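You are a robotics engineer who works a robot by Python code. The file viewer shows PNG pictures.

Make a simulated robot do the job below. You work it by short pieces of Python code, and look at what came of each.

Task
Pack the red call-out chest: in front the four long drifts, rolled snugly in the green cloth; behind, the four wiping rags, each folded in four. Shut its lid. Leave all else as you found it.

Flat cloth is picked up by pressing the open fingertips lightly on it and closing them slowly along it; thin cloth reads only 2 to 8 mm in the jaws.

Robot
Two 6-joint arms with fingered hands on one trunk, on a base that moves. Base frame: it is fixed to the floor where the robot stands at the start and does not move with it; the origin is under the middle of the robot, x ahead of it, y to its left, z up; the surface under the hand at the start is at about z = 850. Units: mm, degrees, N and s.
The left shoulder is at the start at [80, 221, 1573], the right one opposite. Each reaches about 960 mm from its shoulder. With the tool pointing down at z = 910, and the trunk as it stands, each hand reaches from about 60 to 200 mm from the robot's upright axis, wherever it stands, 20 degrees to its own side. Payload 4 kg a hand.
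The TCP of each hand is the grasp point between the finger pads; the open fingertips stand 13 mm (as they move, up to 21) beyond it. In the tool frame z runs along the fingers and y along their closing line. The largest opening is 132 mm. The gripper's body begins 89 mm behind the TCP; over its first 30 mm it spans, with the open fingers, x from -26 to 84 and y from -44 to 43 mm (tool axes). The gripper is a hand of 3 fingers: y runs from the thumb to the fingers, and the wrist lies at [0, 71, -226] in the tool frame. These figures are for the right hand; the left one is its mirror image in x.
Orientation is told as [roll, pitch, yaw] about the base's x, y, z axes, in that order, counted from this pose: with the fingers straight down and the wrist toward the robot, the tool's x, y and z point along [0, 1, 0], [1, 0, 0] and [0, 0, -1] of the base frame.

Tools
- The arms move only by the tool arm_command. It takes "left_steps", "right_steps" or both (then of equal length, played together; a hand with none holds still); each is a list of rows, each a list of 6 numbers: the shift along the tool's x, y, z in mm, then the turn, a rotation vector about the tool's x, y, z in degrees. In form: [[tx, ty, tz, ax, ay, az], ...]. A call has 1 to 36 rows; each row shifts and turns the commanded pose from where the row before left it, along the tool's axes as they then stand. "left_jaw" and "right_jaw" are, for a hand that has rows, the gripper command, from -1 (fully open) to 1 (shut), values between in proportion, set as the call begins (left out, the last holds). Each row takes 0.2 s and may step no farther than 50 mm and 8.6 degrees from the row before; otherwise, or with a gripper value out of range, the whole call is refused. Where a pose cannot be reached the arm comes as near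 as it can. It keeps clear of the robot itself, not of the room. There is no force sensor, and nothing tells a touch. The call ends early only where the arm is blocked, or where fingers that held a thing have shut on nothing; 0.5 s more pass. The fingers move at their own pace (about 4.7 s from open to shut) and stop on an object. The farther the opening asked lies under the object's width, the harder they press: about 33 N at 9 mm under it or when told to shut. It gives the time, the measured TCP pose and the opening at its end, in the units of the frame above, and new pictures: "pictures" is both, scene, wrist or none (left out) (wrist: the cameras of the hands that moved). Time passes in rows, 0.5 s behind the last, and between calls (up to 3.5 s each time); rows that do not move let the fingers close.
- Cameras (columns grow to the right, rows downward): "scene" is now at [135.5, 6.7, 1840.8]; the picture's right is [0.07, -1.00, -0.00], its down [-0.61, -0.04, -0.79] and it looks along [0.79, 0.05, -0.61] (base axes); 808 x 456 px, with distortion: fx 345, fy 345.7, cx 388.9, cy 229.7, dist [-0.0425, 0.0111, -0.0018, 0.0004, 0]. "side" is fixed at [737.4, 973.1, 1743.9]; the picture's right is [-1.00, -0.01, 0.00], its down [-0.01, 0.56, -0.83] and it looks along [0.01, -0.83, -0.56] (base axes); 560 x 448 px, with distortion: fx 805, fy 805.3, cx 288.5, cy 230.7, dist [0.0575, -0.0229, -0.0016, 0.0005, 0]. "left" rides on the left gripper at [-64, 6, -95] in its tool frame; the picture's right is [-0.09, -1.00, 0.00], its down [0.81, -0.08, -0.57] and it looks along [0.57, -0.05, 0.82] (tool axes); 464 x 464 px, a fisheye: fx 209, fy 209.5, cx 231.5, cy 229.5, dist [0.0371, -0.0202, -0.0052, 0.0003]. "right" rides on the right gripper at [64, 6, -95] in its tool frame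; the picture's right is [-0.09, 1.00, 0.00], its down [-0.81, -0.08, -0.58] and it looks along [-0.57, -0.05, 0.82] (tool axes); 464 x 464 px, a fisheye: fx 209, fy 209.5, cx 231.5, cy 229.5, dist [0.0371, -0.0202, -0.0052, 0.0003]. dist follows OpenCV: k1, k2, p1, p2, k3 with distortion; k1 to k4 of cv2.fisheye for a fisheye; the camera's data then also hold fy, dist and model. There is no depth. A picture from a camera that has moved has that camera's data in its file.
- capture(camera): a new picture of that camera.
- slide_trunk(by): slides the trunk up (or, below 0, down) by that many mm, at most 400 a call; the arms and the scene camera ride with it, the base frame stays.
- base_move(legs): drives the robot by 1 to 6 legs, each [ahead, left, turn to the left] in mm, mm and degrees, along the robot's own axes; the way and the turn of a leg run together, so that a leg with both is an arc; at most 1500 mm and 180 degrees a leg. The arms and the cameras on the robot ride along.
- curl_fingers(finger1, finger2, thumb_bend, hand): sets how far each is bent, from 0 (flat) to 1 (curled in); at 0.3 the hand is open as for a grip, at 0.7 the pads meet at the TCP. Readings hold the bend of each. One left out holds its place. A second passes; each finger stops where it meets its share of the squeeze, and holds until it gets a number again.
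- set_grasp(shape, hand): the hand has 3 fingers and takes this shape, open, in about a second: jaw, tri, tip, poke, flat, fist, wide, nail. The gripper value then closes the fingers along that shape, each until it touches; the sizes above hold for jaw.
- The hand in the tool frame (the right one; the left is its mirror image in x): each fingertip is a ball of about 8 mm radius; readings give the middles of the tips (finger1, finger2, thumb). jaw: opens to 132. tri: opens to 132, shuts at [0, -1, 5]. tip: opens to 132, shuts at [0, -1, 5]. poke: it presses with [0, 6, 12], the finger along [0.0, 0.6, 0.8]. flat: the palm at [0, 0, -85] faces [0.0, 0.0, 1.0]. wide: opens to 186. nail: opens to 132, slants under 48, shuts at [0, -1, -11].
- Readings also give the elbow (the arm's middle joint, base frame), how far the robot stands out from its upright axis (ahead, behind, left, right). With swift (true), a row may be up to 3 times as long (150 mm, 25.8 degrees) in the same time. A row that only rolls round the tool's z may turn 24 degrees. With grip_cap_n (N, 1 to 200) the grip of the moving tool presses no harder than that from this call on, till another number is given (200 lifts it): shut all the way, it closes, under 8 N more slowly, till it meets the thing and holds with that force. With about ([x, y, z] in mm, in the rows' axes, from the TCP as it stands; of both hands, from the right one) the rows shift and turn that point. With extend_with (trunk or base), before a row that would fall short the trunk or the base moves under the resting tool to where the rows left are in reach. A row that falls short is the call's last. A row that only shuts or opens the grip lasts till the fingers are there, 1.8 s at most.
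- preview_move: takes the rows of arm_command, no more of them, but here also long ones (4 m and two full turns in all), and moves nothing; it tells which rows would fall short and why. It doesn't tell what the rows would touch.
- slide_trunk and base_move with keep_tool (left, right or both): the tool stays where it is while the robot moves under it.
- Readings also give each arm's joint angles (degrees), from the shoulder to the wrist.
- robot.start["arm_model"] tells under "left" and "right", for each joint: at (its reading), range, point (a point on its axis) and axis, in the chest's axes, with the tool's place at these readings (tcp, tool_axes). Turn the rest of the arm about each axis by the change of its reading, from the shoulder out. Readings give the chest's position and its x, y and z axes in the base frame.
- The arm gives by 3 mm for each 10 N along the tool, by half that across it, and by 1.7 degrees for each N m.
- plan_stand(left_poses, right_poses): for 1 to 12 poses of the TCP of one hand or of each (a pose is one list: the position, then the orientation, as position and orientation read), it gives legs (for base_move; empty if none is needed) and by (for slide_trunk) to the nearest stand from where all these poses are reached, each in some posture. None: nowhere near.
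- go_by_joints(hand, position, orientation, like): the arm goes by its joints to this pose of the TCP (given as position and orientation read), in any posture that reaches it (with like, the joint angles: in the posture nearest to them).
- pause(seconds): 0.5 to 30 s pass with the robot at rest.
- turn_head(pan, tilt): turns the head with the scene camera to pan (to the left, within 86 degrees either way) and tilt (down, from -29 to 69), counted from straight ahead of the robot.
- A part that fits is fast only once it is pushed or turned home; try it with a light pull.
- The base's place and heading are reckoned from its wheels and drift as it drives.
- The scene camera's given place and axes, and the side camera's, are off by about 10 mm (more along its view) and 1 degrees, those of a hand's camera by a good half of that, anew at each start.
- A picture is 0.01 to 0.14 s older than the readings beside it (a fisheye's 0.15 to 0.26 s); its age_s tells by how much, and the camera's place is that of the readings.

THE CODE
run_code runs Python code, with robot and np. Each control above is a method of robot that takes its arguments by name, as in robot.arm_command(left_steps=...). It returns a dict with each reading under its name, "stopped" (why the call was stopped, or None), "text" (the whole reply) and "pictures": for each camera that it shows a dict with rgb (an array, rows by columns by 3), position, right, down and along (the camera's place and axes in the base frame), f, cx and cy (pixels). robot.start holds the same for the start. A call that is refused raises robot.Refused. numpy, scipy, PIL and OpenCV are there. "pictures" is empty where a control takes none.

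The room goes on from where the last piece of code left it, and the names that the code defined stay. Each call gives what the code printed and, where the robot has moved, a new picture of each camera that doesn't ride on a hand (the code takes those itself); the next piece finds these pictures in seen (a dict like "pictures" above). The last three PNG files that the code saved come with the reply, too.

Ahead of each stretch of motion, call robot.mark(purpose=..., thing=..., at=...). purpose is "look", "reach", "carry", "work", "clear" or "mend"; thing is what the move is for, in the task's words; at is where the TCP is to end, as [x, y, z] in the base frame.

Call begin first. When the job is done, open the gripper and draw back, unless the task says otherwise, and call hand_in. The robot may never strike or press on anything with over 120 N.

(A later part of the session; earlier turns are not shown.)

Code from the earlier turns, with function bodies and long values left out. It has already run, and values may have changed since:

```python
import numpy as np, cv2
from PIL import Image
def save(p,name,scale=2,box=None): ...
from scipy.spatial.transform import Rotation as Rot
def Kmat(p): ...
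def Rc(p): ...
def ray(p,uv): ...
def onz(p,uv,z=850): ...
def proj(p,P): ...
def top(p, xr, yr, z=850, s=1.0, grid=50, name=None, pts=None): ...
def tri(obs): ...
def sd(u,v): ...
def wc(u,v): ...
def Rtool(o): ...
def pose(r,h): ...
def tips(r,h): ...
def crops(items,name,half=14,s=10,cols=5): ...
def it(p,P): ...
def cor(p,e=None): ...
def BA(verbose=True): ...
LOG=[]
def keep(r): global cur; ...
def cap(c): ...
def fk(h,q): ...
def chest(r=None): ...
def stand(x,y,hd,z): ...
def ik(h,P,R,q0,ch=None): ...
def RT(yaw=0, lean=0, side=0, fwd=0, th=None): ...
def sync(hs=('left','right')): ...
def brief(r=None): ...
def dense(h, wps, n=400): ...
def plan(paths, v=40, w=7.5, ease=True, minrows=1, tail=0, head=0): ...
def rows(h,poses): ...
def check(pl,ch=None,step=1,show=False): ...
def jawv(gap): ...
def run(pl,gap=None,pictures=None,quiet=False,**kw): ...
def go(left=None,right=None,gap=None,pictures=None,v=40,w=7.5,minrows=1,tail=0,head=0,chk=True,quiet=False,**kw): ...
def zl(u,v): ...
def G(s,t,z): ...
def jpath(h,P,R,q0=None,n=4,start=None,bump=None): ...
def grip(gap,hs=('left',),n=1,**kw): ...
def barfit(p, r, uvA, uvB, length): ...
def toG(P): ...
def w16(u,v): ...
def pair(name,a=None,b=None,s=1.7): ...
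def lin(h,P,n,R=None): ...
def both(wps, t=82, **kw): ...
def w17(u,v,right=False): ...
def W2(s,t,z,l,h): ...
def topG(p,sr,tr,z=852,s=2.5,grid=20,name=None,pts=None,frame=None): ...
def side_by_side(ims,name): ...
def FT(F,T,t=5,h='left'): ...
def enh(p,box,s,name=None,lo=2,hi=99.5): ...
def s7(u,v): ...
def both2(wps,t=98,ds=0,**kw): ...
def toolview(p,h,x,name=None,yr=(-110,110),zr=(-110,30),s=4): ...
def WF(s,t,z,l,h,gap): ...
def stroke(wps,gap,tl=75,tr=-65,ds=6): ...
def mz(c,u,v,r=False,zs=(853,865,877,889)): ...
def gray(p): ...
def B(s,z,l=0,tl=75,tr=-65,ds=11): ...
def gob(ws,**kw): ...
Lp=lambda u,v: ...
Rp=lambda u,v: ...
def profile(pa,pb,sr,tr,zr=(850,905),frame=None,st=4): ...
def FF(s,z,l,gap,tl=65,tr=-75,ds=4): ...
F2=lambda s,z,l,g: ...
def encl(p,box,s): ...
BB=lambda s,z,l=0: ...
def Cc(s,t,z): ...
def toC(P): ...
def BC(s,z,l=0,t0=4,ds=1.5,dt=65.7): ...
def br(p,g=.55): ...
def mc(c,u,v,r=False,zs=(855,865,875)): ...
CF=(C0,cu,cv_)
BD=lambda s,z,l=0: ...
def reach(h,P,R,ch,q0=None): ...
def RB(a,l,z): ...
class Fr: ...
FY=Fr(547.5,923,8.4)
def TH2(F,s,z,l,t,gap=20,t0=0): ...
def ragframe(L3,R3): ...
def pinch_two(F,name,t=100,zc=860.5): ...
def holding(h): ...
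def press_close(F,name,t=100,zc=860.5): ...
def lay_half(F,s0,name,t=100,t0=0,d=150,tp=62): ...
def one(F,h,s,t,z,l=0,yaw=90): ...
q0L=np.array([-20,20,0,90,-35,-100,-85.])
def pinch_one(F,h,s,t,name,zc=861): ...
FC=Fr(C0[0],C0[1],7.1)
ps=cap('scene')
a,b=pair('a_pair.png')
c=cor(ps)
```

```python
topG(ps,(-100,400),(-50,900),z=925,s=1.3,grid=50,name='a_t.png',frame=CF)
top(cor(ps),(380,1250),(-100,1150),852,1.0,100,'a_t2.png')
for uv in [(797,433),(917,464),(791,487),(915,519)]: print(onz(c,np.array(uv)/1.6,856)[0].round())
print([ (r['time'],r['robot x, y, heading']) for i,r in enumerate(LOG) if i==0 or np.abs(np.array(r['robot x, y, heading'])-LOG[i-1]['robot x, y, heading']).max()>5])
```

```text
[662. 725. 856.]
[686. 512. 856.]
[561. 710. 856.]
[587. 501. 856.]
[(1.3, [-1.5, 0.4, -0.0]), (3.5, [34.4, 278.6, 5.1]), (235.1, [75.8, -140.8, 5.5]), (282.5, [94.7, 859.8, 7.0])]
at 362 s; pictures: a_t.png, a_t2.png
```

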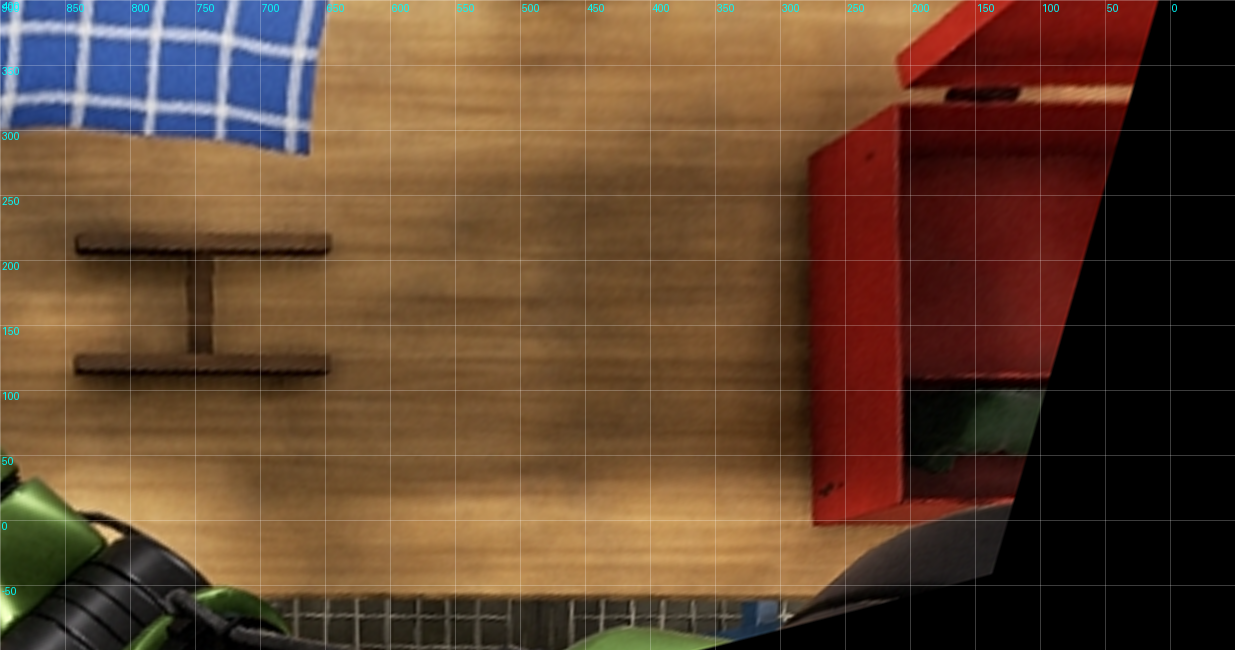

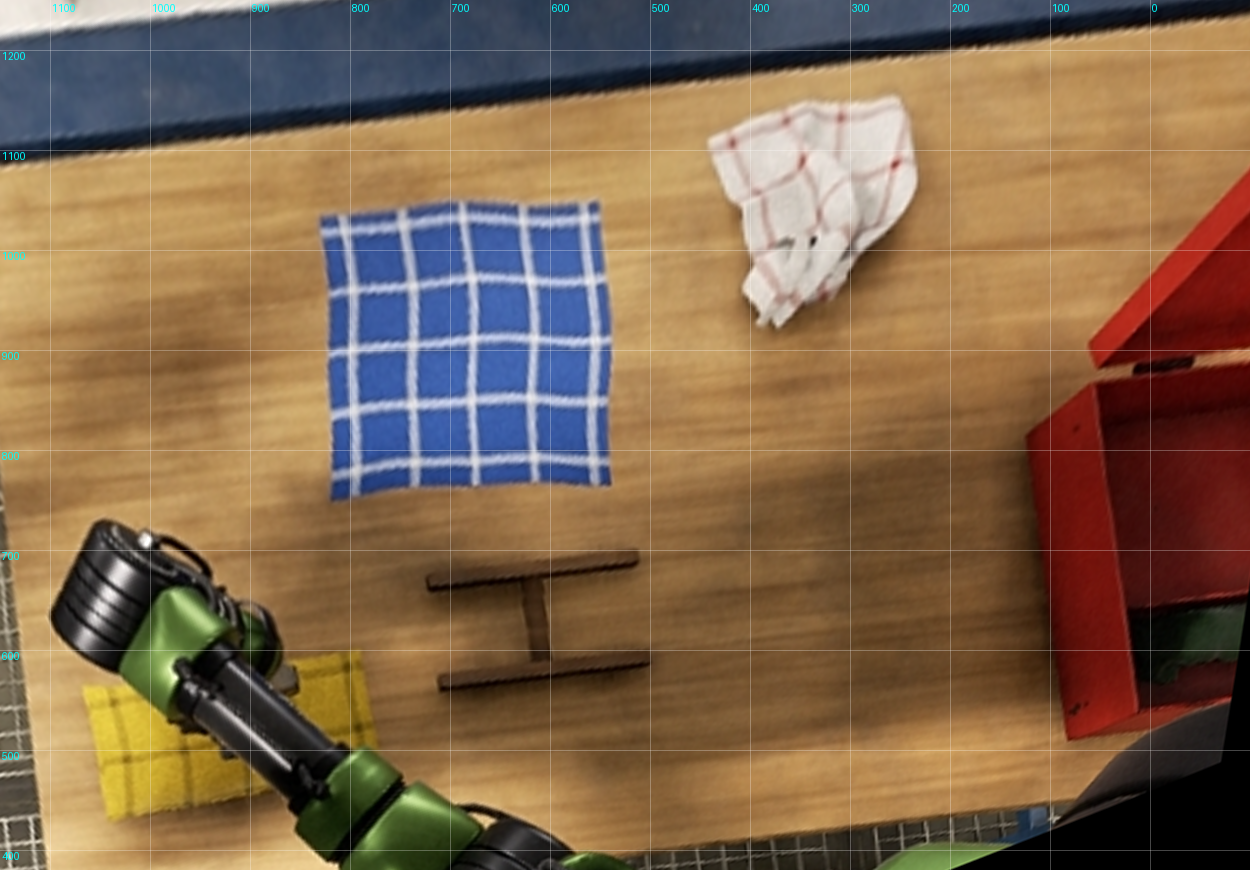

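```python
robot.mark(purpose='carry',thing='red and yellow wiping rags',at=FC(190,-290,1110).round().tolist())
go(right=[one(FY,'right',5,-110,1075,0,113),(RB(505,-290,1110),RT(98,0,th=7))],v=35,w=6,quiet=True)
x,y,hd=cur['robot x, y, heading']; T=Cc(-318,0,0); d=Rot.from_euler('z',-hd,degrees=True).apply(T-[x,y,0]); print(d)
keep(robot.base_move(legs=[[float(d[0]),float(d[1]),float(7.1-hd)]])); sync(); brief()
print(holding('left'),holding('right'))
ps=cap('scene'); save(ps,'a_scene.png',2)
a,b=pair('a_pair.png')
pd=cap('side'); save(pd,'a_side.png',2)
```

```text
check right 10 rows err 0.0 jump 6 min [ -38.    7.  100.  -44. -114. -117.] max [  -0.   11.  113.  -42. -110.  -90.]
[  -13.05264559 -1029.94715596     0.        ]
t 370.3 stopped: None base [204.3, -175.4, 7.2] chest z 1542.4
  left [670.5, 175.2, 1111.4] [0.2, 0.3, -90.9] gap 4.3 meas-cmd [0. 0. 0.] q [0.0, 11.0, 113.0, -43.0, -110.0, -118.0] tips [[-12.0, -0.8, 2.6], [12.8, -1.4, 3.4], [-0.1, -15.8, 2.3]]
  right [743.0, -400.5, 1109.8] [0.3, -0.4, 105.4] gap 5.2 meas-cmd [0. 0. 0.] q [-0.0, 11.0, 112.0, -43.0, -111.0, -118.0] tips [[11.9, -2.4, 2.6], [-12.0, -1.6, 4.4], [-0.2, -14.6, 2.3]]
14.700000000000001 12.6
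at 372 s; pictures: scene, side, a_scene.png, a_pair.png, a_side.png
```

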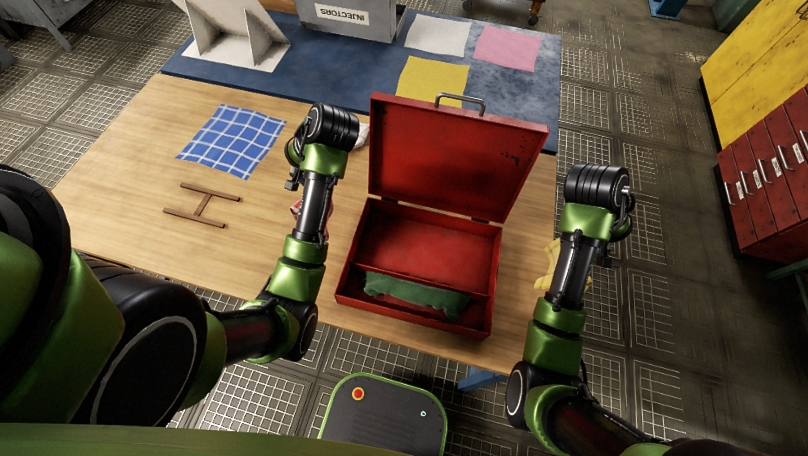

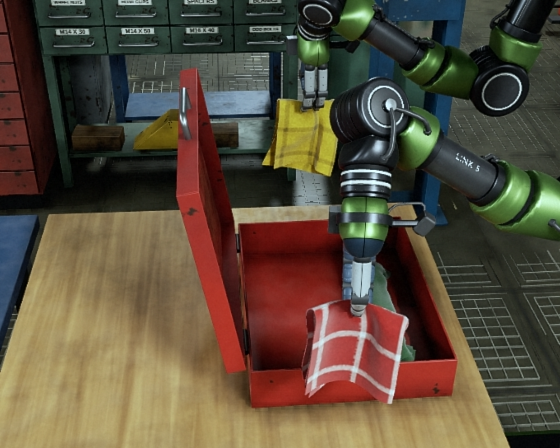

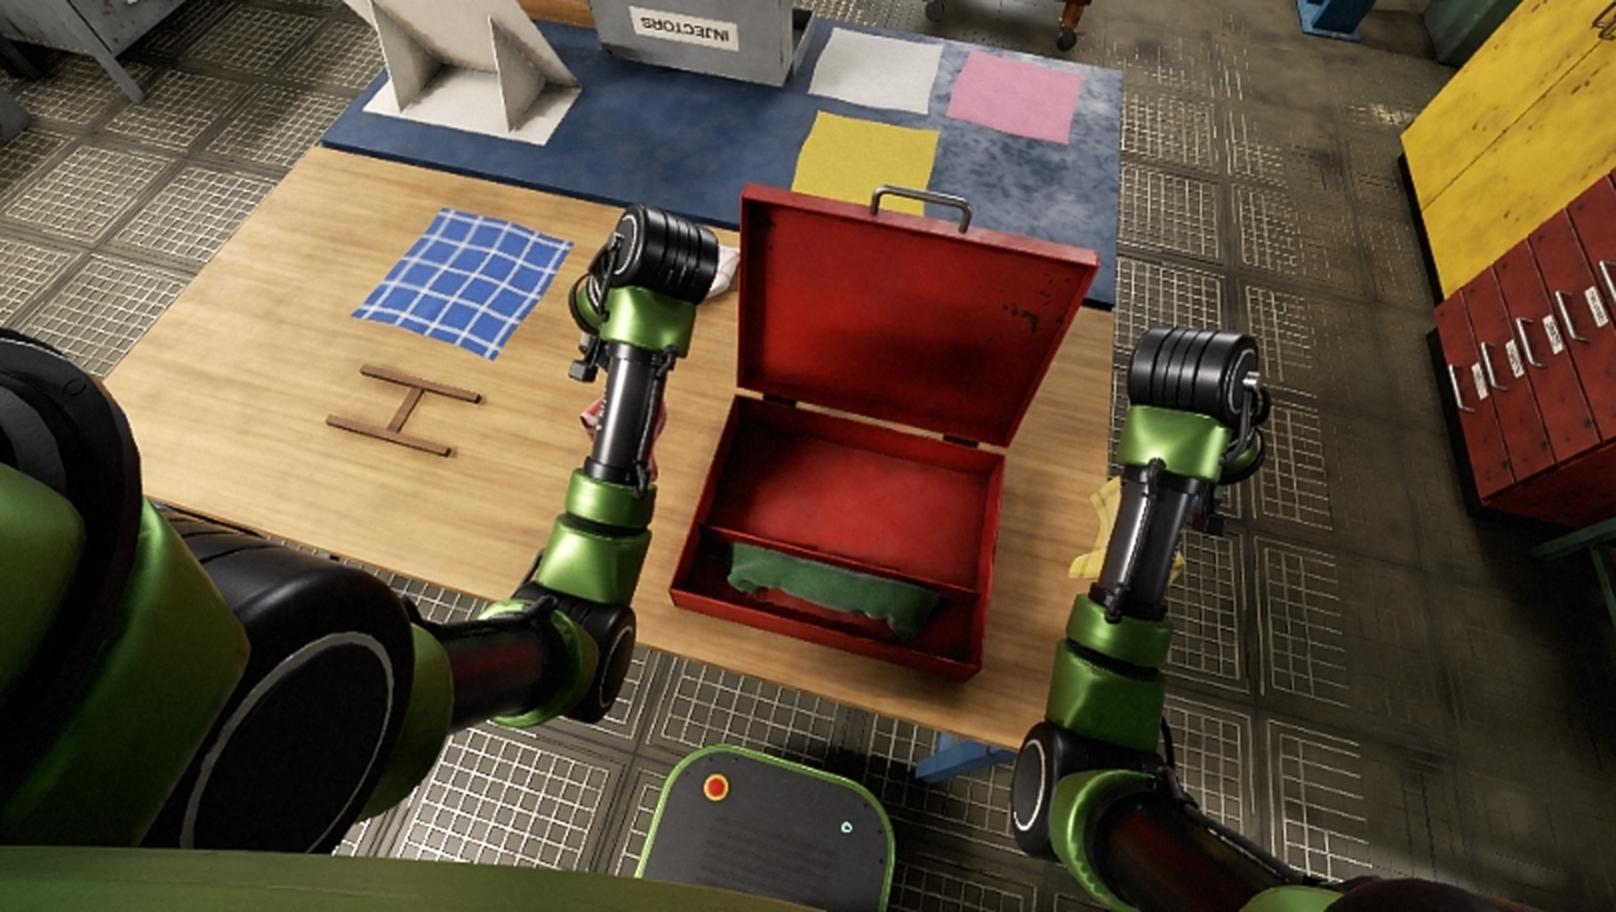

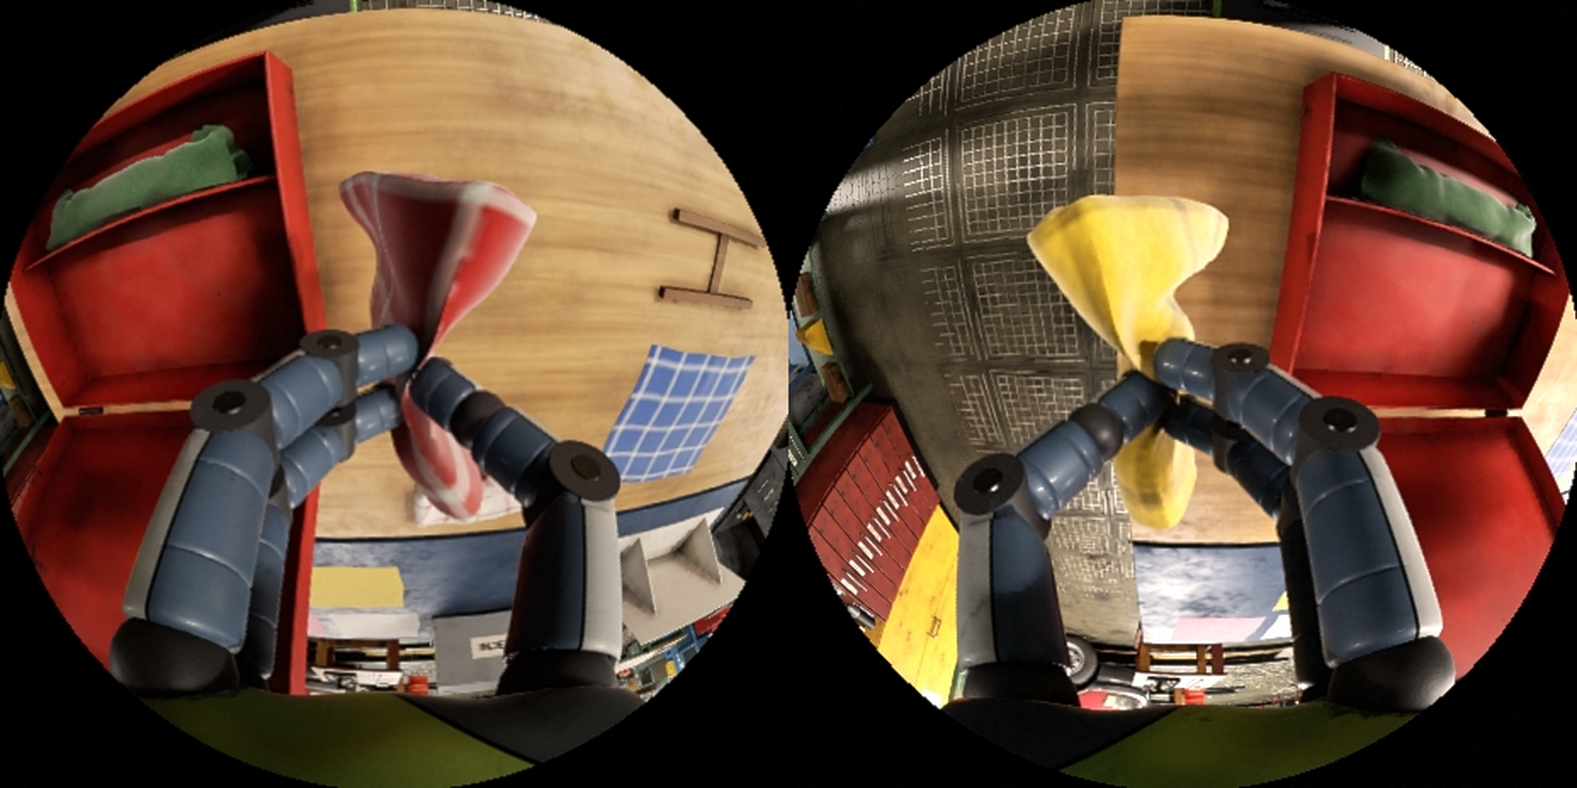

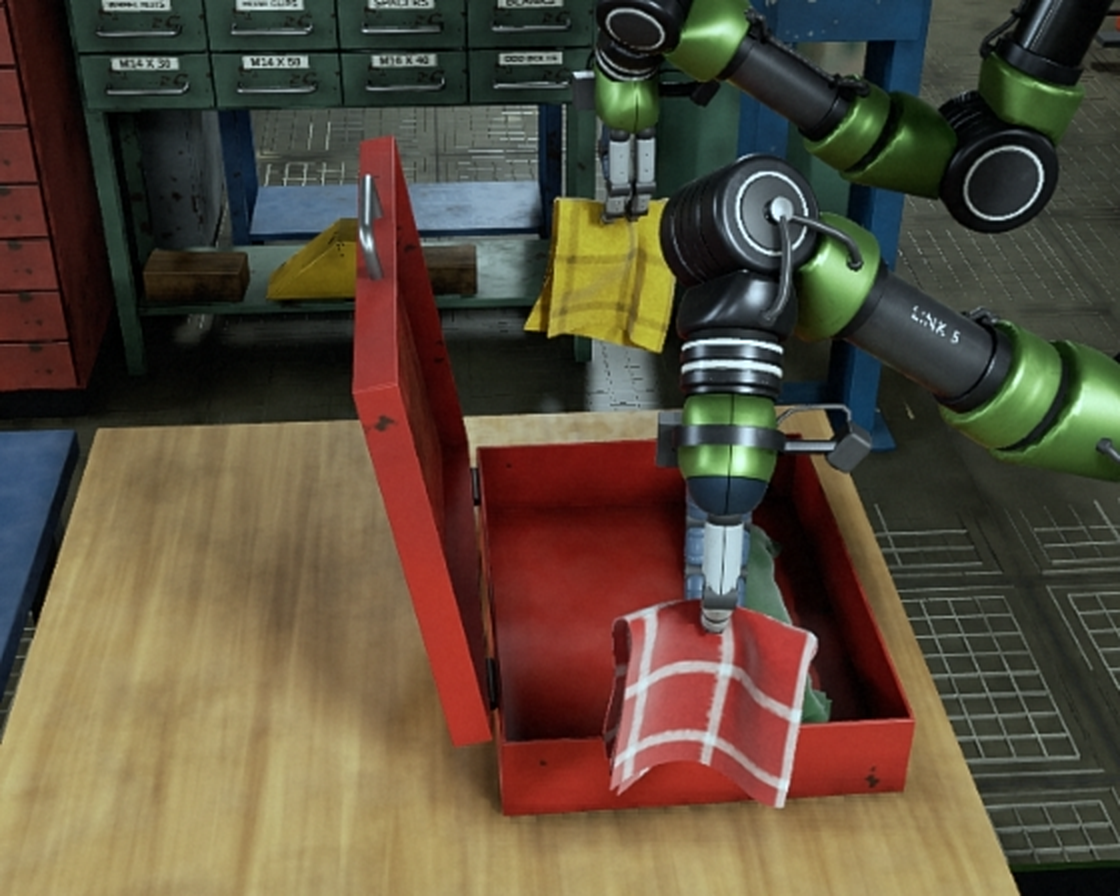

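```python
I1=topG(ps,(-40,350),(-240,240),z=925,s=1.6,grid=50,frame=CF)
I2=topG(a,(-40,350),(-240,240),z=925,s=1.6,grid=50,frame=CF)
I3=topG(b,(-40,350),(-240,240),z=925,s=1.6,grid=50,frame=CF)
I1.save('a_t.png')
Image.fromarray(np.hstack([np.array(I2),np.array(I3)])).save('a_t2.png')
cL,cR,cS=cor(a),cor(b),cor(ps)
print('FL',toC(onz(cL,w17(268,52),925)[0]).round(1),'FR',toC(onz(cR,w17(1335,73,True),925)[0]).round(1))
for n,uv in [('FL',(669,590)),('FR',(981,667)),('BL',(735,394)),('BR',(1005,456))]: print(n,toC(onz(cS,(np.array(uv)+.5)/2-.5,925)[0]).round(1))
```

```text
FL [ 11.5 201.4 925. ] FR [  19.5 -192.1  925. ]
FL [ 11.9 199.8 925. ]
FR [  23.2 -195.8  925. ]
BL [318.9 207.6 925. ]
BR [ 325.2 -189.4  925. ]
at 372 s; pictures: a_t.png, a_t2.png
```

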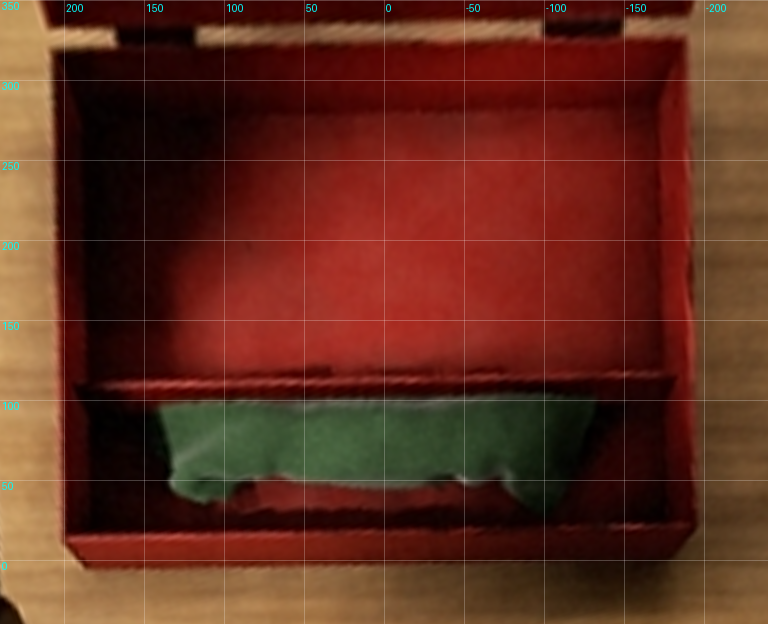

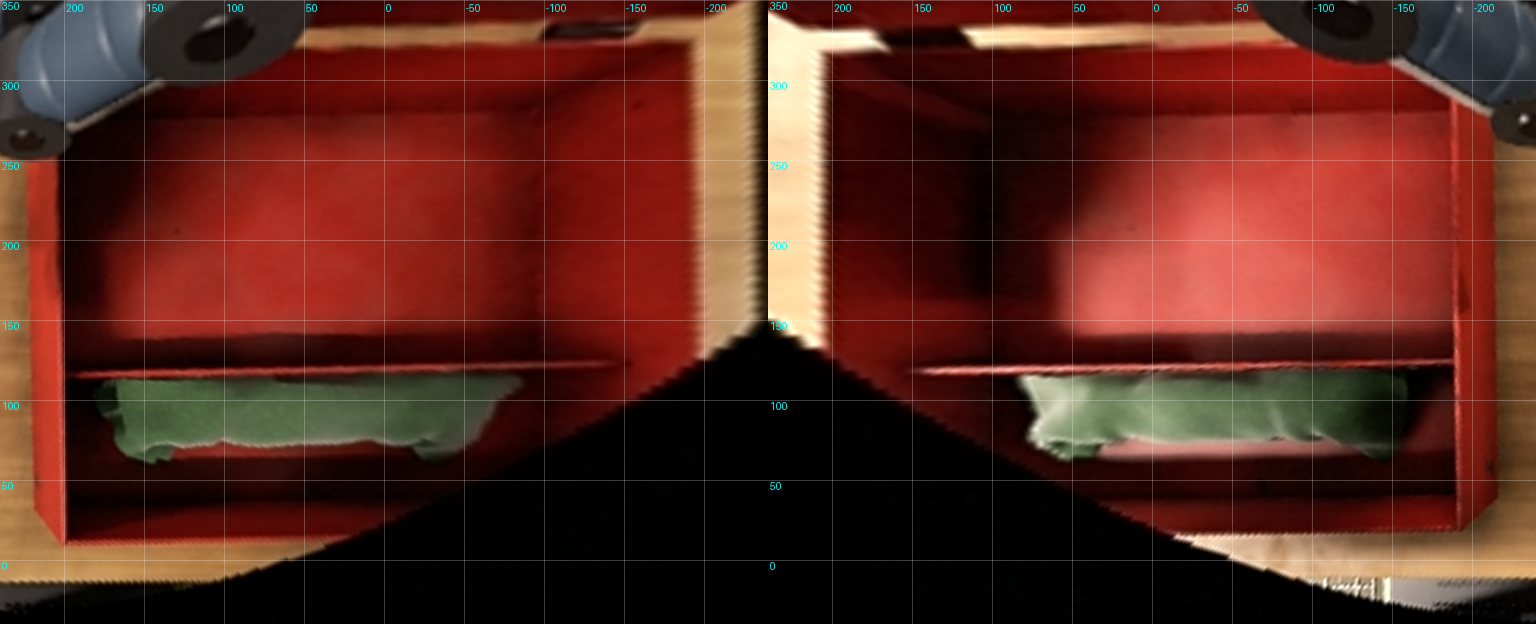

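```python
C0=Cc(15.5,4.6,0); thC=8.2; cu=np.array([np.cos(np.radians(thC)),np.sin(np.radians(thC)),0]); cv_=np.array([-cu[1],cu[0],0]); CF=(C0,cu,cv_); FC=Fr(C0[0],C0[1],thC)
print(C0, toC(pose(cur,'left')[0]).round(), toC(pose(cur,'right')[0]).round())
save(ps,'a_1.png',8,box=(520,225,610,305))
save(pd,'a_2.png',8,box=(250,85,350,185))
save(pd,'a_3.png',6,box=(290,285,420,415))
```

```text
[ 537.53776498 -118.67498398    0.        ] [ 174.  272. 1111.] [ 163. -308. 1110.]
at 372 s; pictures: a_1.png, a_2.png, a_3.png
```

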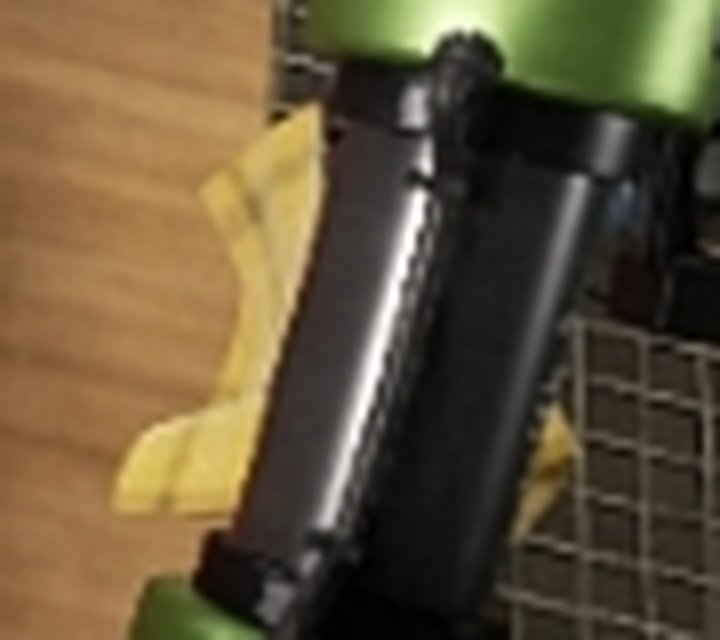

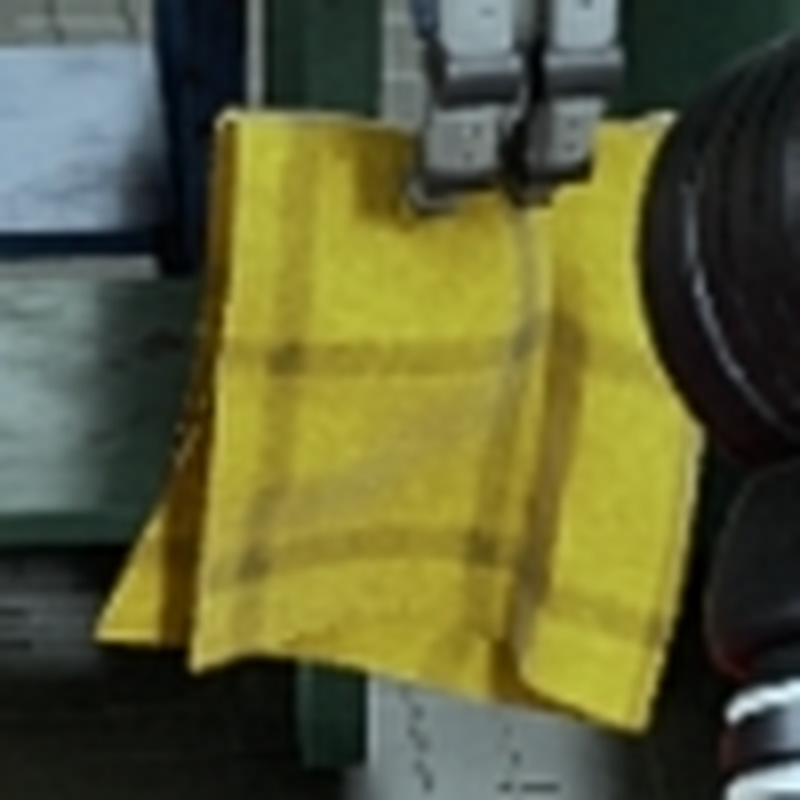

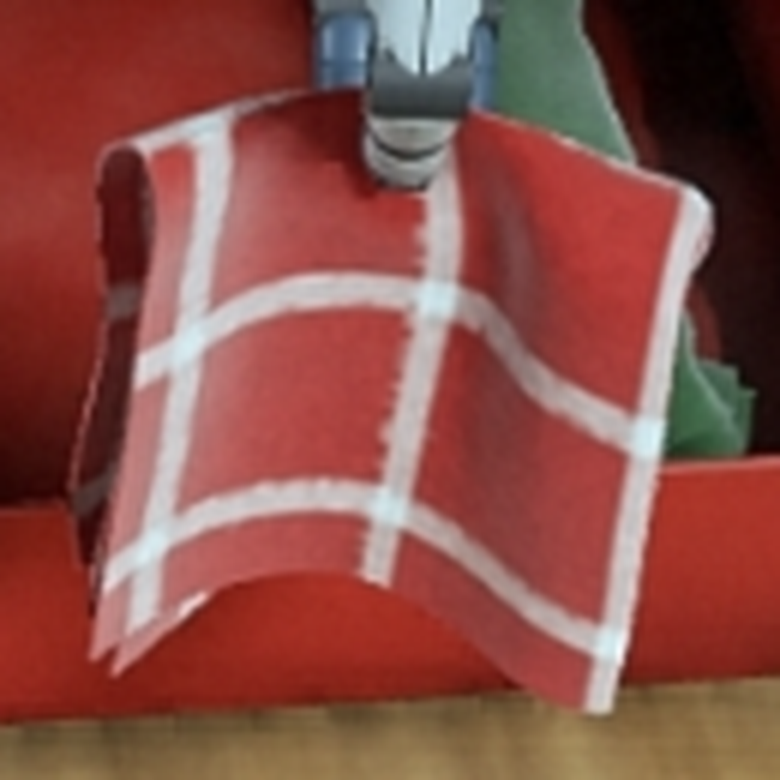

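```python
def bayp(h,s,t,z,l):
    sg=1 if h=='left' else -1
    return one(FC,h,s,sg*t,z,l,90)
LAY=[(268,1040,0),(205,1003,4),(152,988,8),(110,955,12),(84,915,16),(58,890,19),(30,877,20)]
x,y,hd=cur['robot x, y, heading']
for z in (1542,1515,1490,1470):
    ch=stand(x,y,hd,z)
    for h in('left','right'):
        o=[]
        for t,zz,l in LAY+[(20,880,20),(20,870,-8),(60,960,0),(150,1020,0),(270,1060,0)]:
            q,e,el,wr=ik(h,*bayp(h,204,t,zz,l),q0L,ch); o.append((float(round(e,1)),int(q[3]),int(q[5])))
        print(z,h,o)
```

```text
1542 left [(0.0, 96, -106), (0.0, 89, -106), (0.0, 81, -109), (0.0, 69, -109), (0.0, 52, -106), (0.0, 29, -101), (9.1, 12, -95), (10.6, 12, -95), (0.0, 53, -92), (0.0, 73, -109), (0.0, 90, -112), (0.0, 98, -108)]
1542 right [(0.0, 94, -107), (0.0, 86, -107), (0.0, 78, -110), (0.0, 64, -109), (0.0, 45, -105), (3.1, 12, -95), (17.4, 12, -94), (19.1, 12, -94), (0.0, 47, -91), (0.0, 69, -108), (0.0, 87, -112), (0.0, 97, -109)]
1515 left [(0.0, 99, -109), (0.0, 92, -109), (0.0, 85, -112), (0.0, 74, -112), (0.0, 59, -109), (0.0, 42, -107), (0.0, 20, -102), (0.4, 12, -99), (0.0, 60, -97), (0.0, 78, -112), (0.0, 93, -115), (0.0, 101, -111)]
1515 right [(0.0, 97, -110), (0.0, 90, -110), (0.0, 82, -113), (0.0, 70, -112), (0.0, 53, -109), (0.0, 32, -105), (7.2, 12, -98), (8.9, 12, -98), (0.0, 55, -96), (0.0, 73, -112), (0.0, 90, -115), (0.0, 100, -112)]
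1490 left [(0.0, 102, -112), (0.0, 95, -112), (0.0, 89, -115), (0.0, 78, -115), (0.0, 64, -112), (0.0, 50, -111), (0.0, 37, -109), (0.0, 35, -109), (0.0, 66, -101), (0.0, 81, -115), (5.5, 97, -116), (0.0, 104, -114)]
1490 right [(0.0, 100, -113), (0.0, 93, -113), (0.0, 86, -115), (0.0, 74, -115), (0.0, 59, -112), (0.0, 43, -110), (0.0, 22, -105), (0.0, 12, -102), (0.0, 61, -101), (0.0, 77, -115), (7.7, 94, -116), (0.0, 102, -115)]
1470 left [(0.0, 104, -114), (0.0, 98, -114), (1.9, 92, -116), (1.9, 81, -116), (0.0, 68, -115), (0.0, 56, -113), (0.0, 45, -112), (0.0, 43, -112), (0.0, 70, -104), (6.0, 85, -116), (12.9, 100, -116), (0.0, 106, -116)]
1470 right [(0.0, 102, -115), (0.0, 95, -115), (4.7, 89, -116), (3.7, 78, -116), (0.0, 63, -115), (0.0, 49, -113), (0.0, 35, -110), (0.0, 32, -110), (0.0, 66, -104), (6.1, 81, -116), (15.2, 97, -116), (2.7, 104, -116)]
at 372 s; pictures: none, as the robot has not moved
```

```python
robot.mark(purpose='carry',thing='red wiping rag',at=FC(204,30,877).round().tolist())
keep(robot.slide_trunk(by=-40)); sync()
go(left=[bayp('left',198,258,1036,0),bayp('left',203,205,1003,3),bayp('left',204,152,988,7),bayp('left',204,112,957,11)],v=20,w=6,tail=1)
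a=cap('left'); save(a,'a_l.png',2); pd=cap('side'); save(pd,'a_side.png',4,box=(200,200,480,430))
```

```text
check left 13 rows err 0.0 jump 6 min [ -24.   12.   77.  -50. -114. -115.] max [  -0.   20.  109.  -43. -110.  -79.]
t 376.7 stopped: None base [204.2, -175.0, 7.2] chest z 1502.7
  left [722.9, 19.9, 956.7] [0.1, 10.9, -81.7] gap 4.3 meas-cmd [-0.6 -1.4 -0.3] q [-24.0, 19.0, 79.0, -50.0, -114.0, -80.0] tips [[-12.0, -0.8, 2.6], [12.0, 0.0, 4.0], [0.0, -14.7, 2.2]]
  right [742.5, -398.1, 1070.3] [0.3, -0.3, 105.4] gap 5.2 meas-cmd [-0.6 -0.5 -1. ] q [-0.0, 11.0, 112.0, -43.0, -111.0, -118.0] tips [[11.9, -2.4, 2.6], [-12.0, -1.6, 4.4], [-0.2, -14.6, 2.3]]
at 377 s; pictures: scene, side, a_l.png, a_side.png
```

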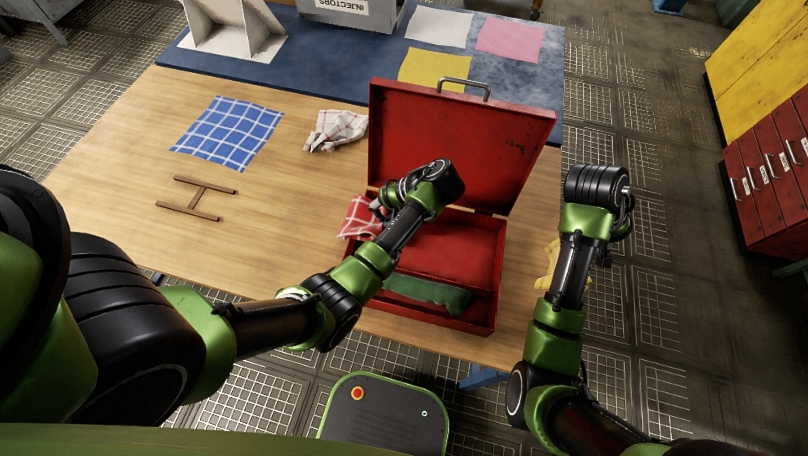

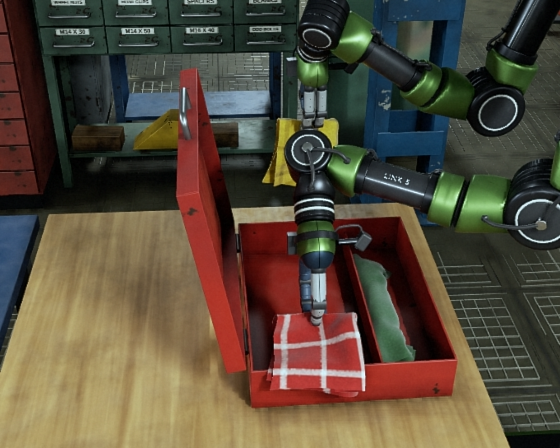

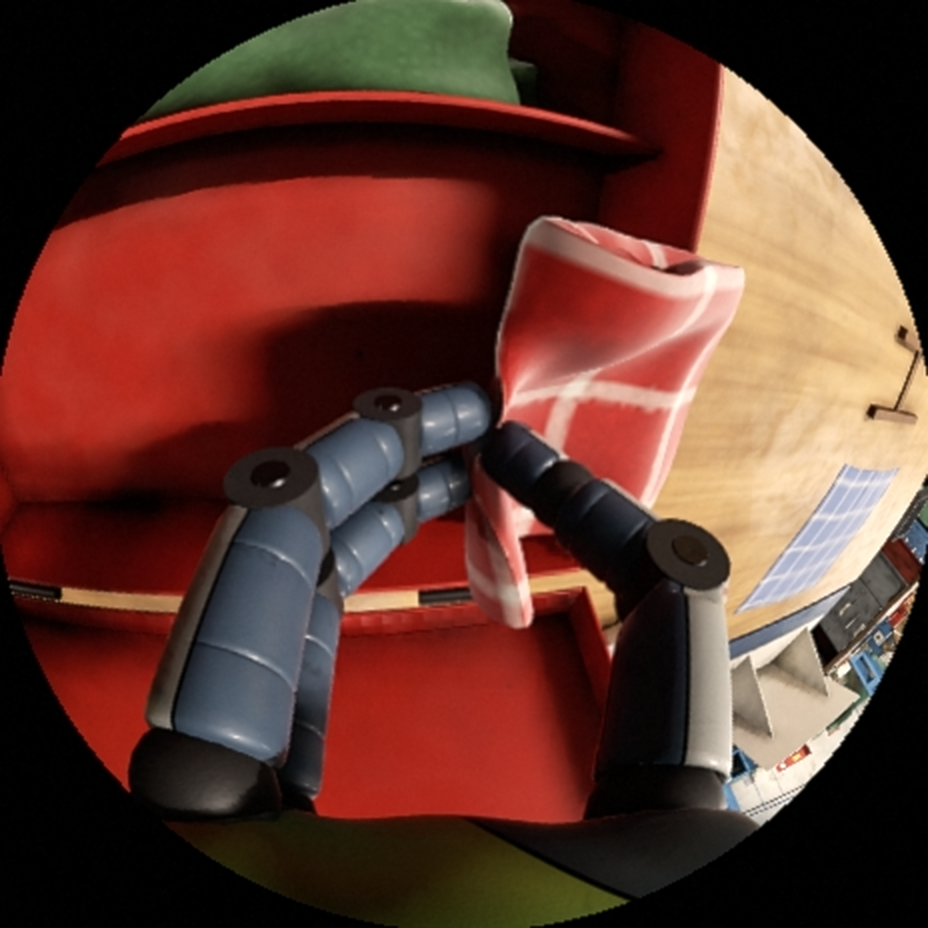

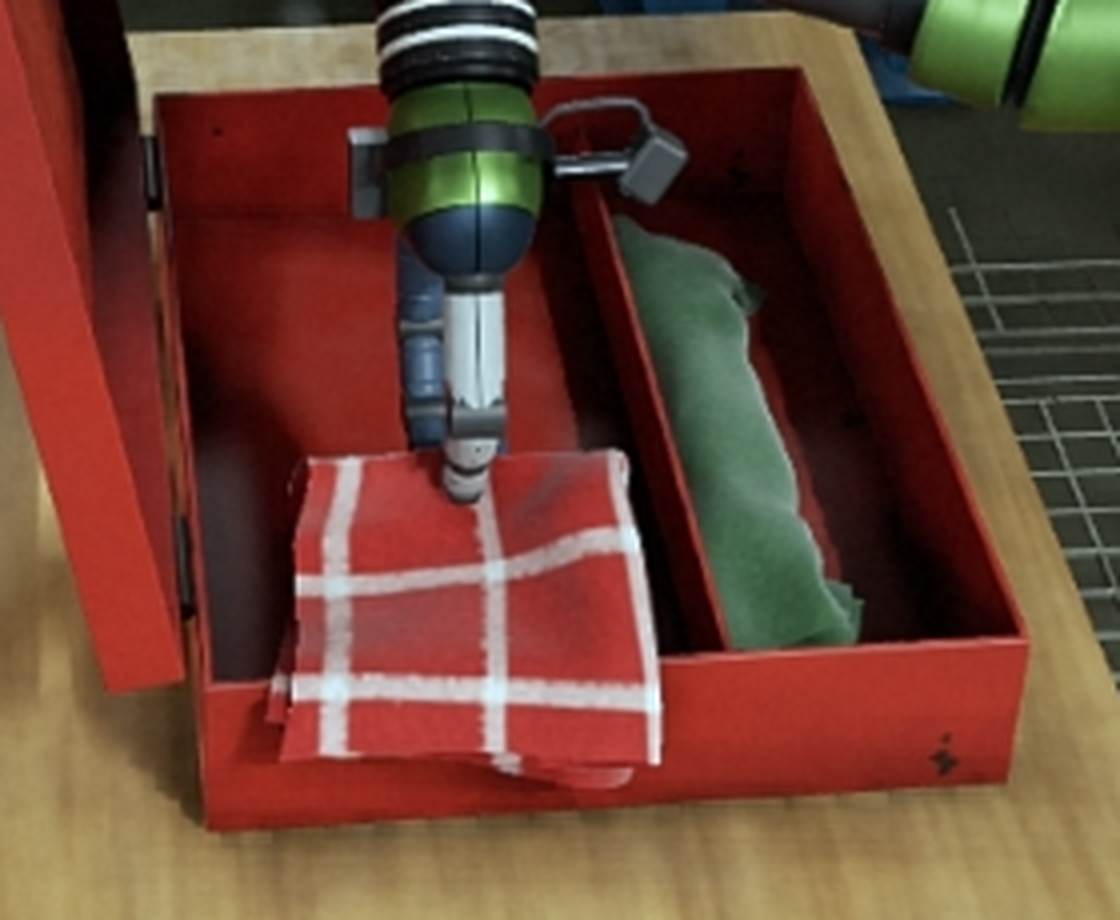

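```python
go(left=[bayp('left',205,86,918,14),bayp('left',206,60,892,16),bayp('left',206,28,878,16)],v=16,w=6,tail=1)
a=cap('left'); save(a,'a_l.png',2); pd=cap('side'); save(pd,'a_side.png',4,box=(200,200,480,430))
topG(a,(90,320),(-60,210),z=857,s=3,grid=20,frame=CF,name='a_t.png')
```

```text
check left 10 rows err 0.0 jump 6 min [ -33.   20.   38.  -50. -113.  -78.] max [ -24.   34.   75.  -46. -106.  -55.]
t 379.3 stopped: None base [204.2, -175.0, 7.2] chest z 1502.7
  left [736.7, -62.8, 877.8] [-0.1, 16.1, -81.6] gap 4.3 meas-cmd [-0.7 -1.2 -0.2] q [-33.0, 33.0, 41.0, -46.0, -107.0, -56.0] tips [[-12.0, -0.8, 2.6], [12.0, 0.0, 4.0], [0.0, -14.7, 2.2]]
  right [742.6, -398.7, 1070.2] [0.3, -0.3, 105.4] gap 5.2 meas-cmd [-0.5 -1.1 -1.1] q [-0.0, 11.0, 112.0, -43.0, -111.0, -118.0] tips [[11.9, -2.4, 2.6], [-12.0, -1.6, 4.4], [-0.2, -14.6, 2.3]]
at 379 s; pictures: scene, side, a_l.png, a_side.png, a_t.png
```

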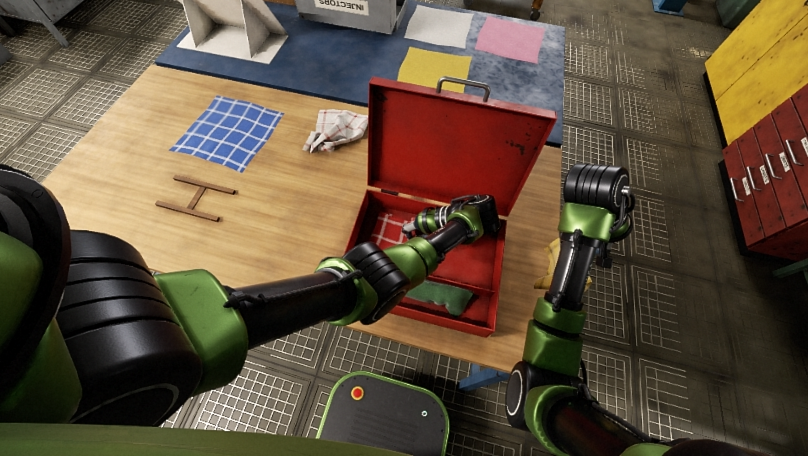

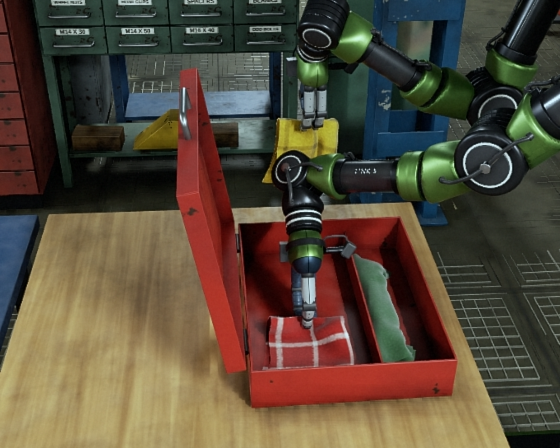

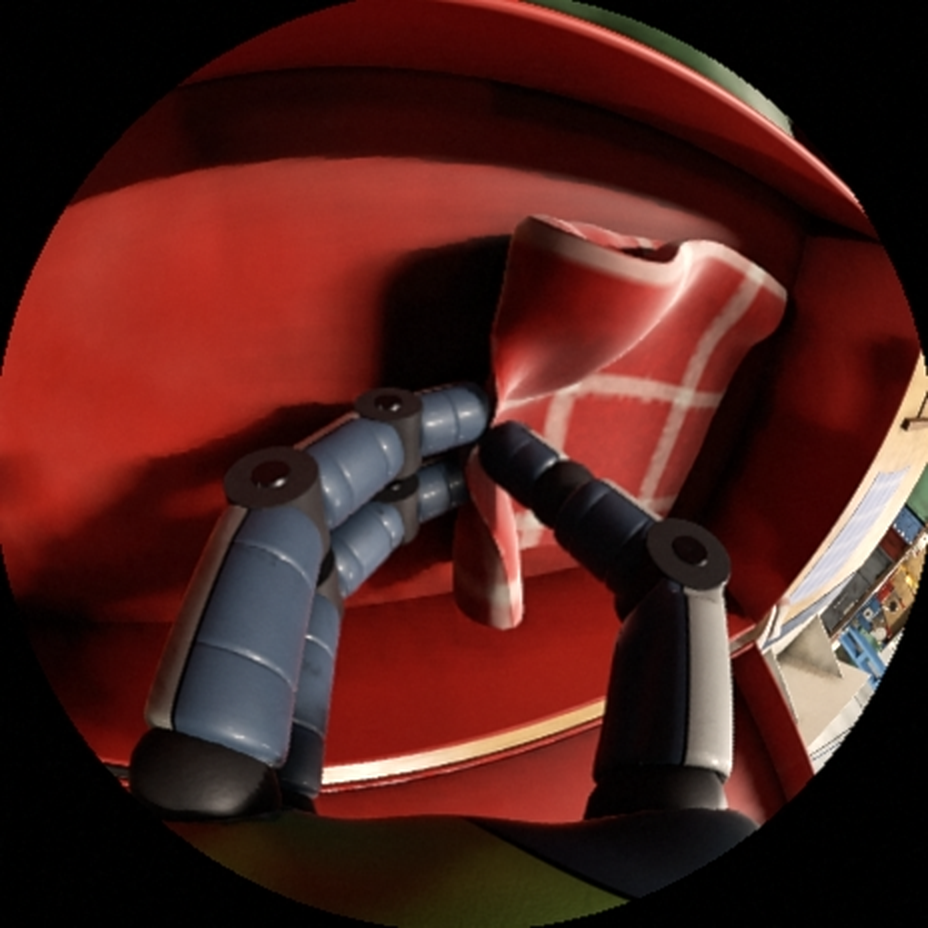

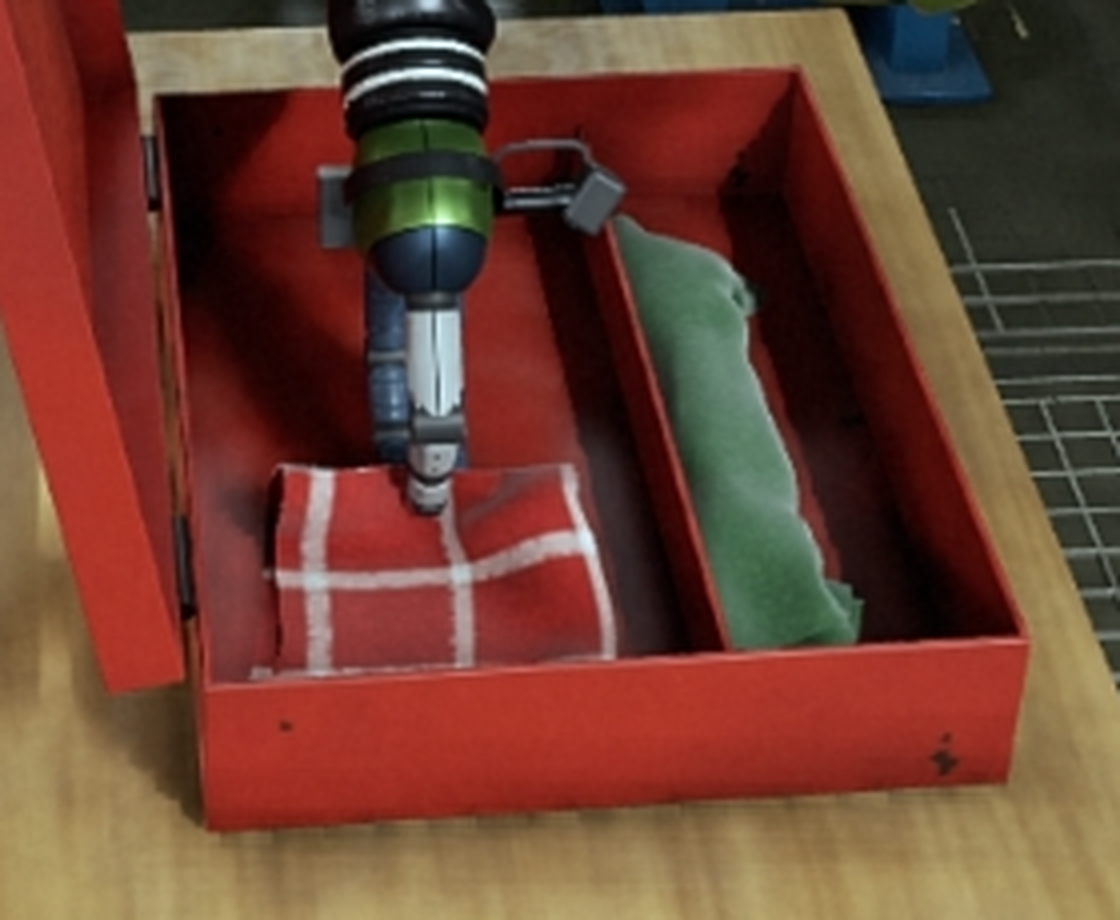

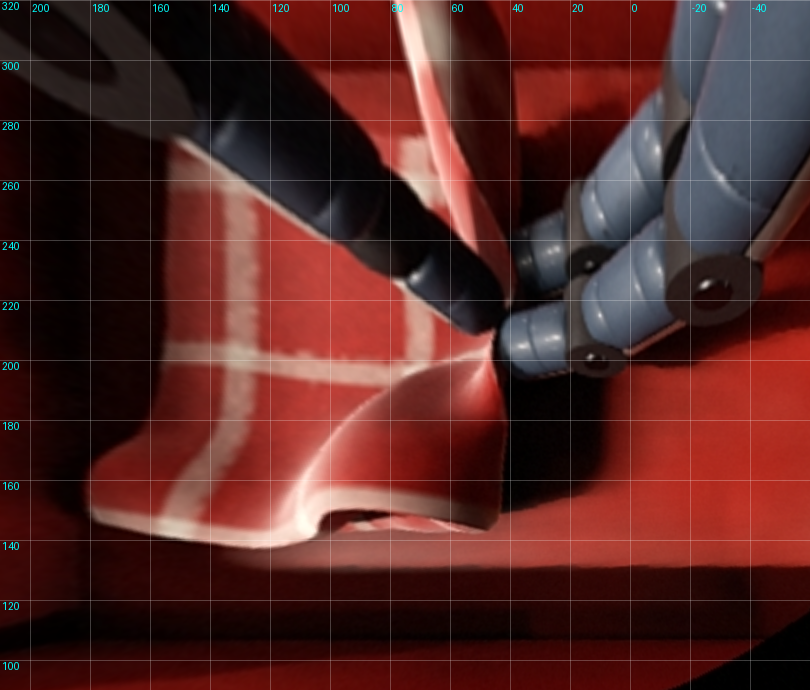

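```python
def release_bay(h,s,t,z,name,l=16):
    robot.mark(purpose='clear',thing=name,at=bayp(h,s,t-22,z+4,l)[0].round().tolist())
    run({h:[bayp(h,s,t+a_,z+dz,l+dl) for a_,dz,dl in[(0,-1,0),(0,-1,0),(0,-1,0),(-3,0,0),(-12,1,-1),(-22,4,-3)]]},gap=22,quiet=True)
release_bay('left',206,28,878,'red wiping rag'); brief()
a=cap('left'); save(a,'a_l.png',2); pd=cap('side'); save(pd,'a_side.png',4,box=(200,200,480,430))
```

```text
t 382.0 stopped: None base [204.2, -175.0, 7.2] chest z 1502.7
  left [739.8, -83.9, 881.5] [0.1, 13.2, -81.6] gap 21.3 meas-cmd [-0.8 -0.5 -0.5] q [-34.0, 34.0, 42.0, -43.0, -107.0, -55.0] tips [[-12.0, 18.3, 5.0], [11.7, 18.7, 6.4], [-0.2, -19.8, 3.7]]
  right [742.8, -398.9, 1070.1] [0.3, -0.3, 105.4] gap 5.2 meas-cmd [-0.3 -1.3 -1.2] q [-0.0, 11.0, 112.0, -43.0, -110.0, -118.0] tips [[11.9, -2.4, 2.6], [-12.0, -1.6, 4.4], [-0.2, -14.6, 2.3]]
at 382 s; pictures: scene, side, a_l.png, a_side.png
```

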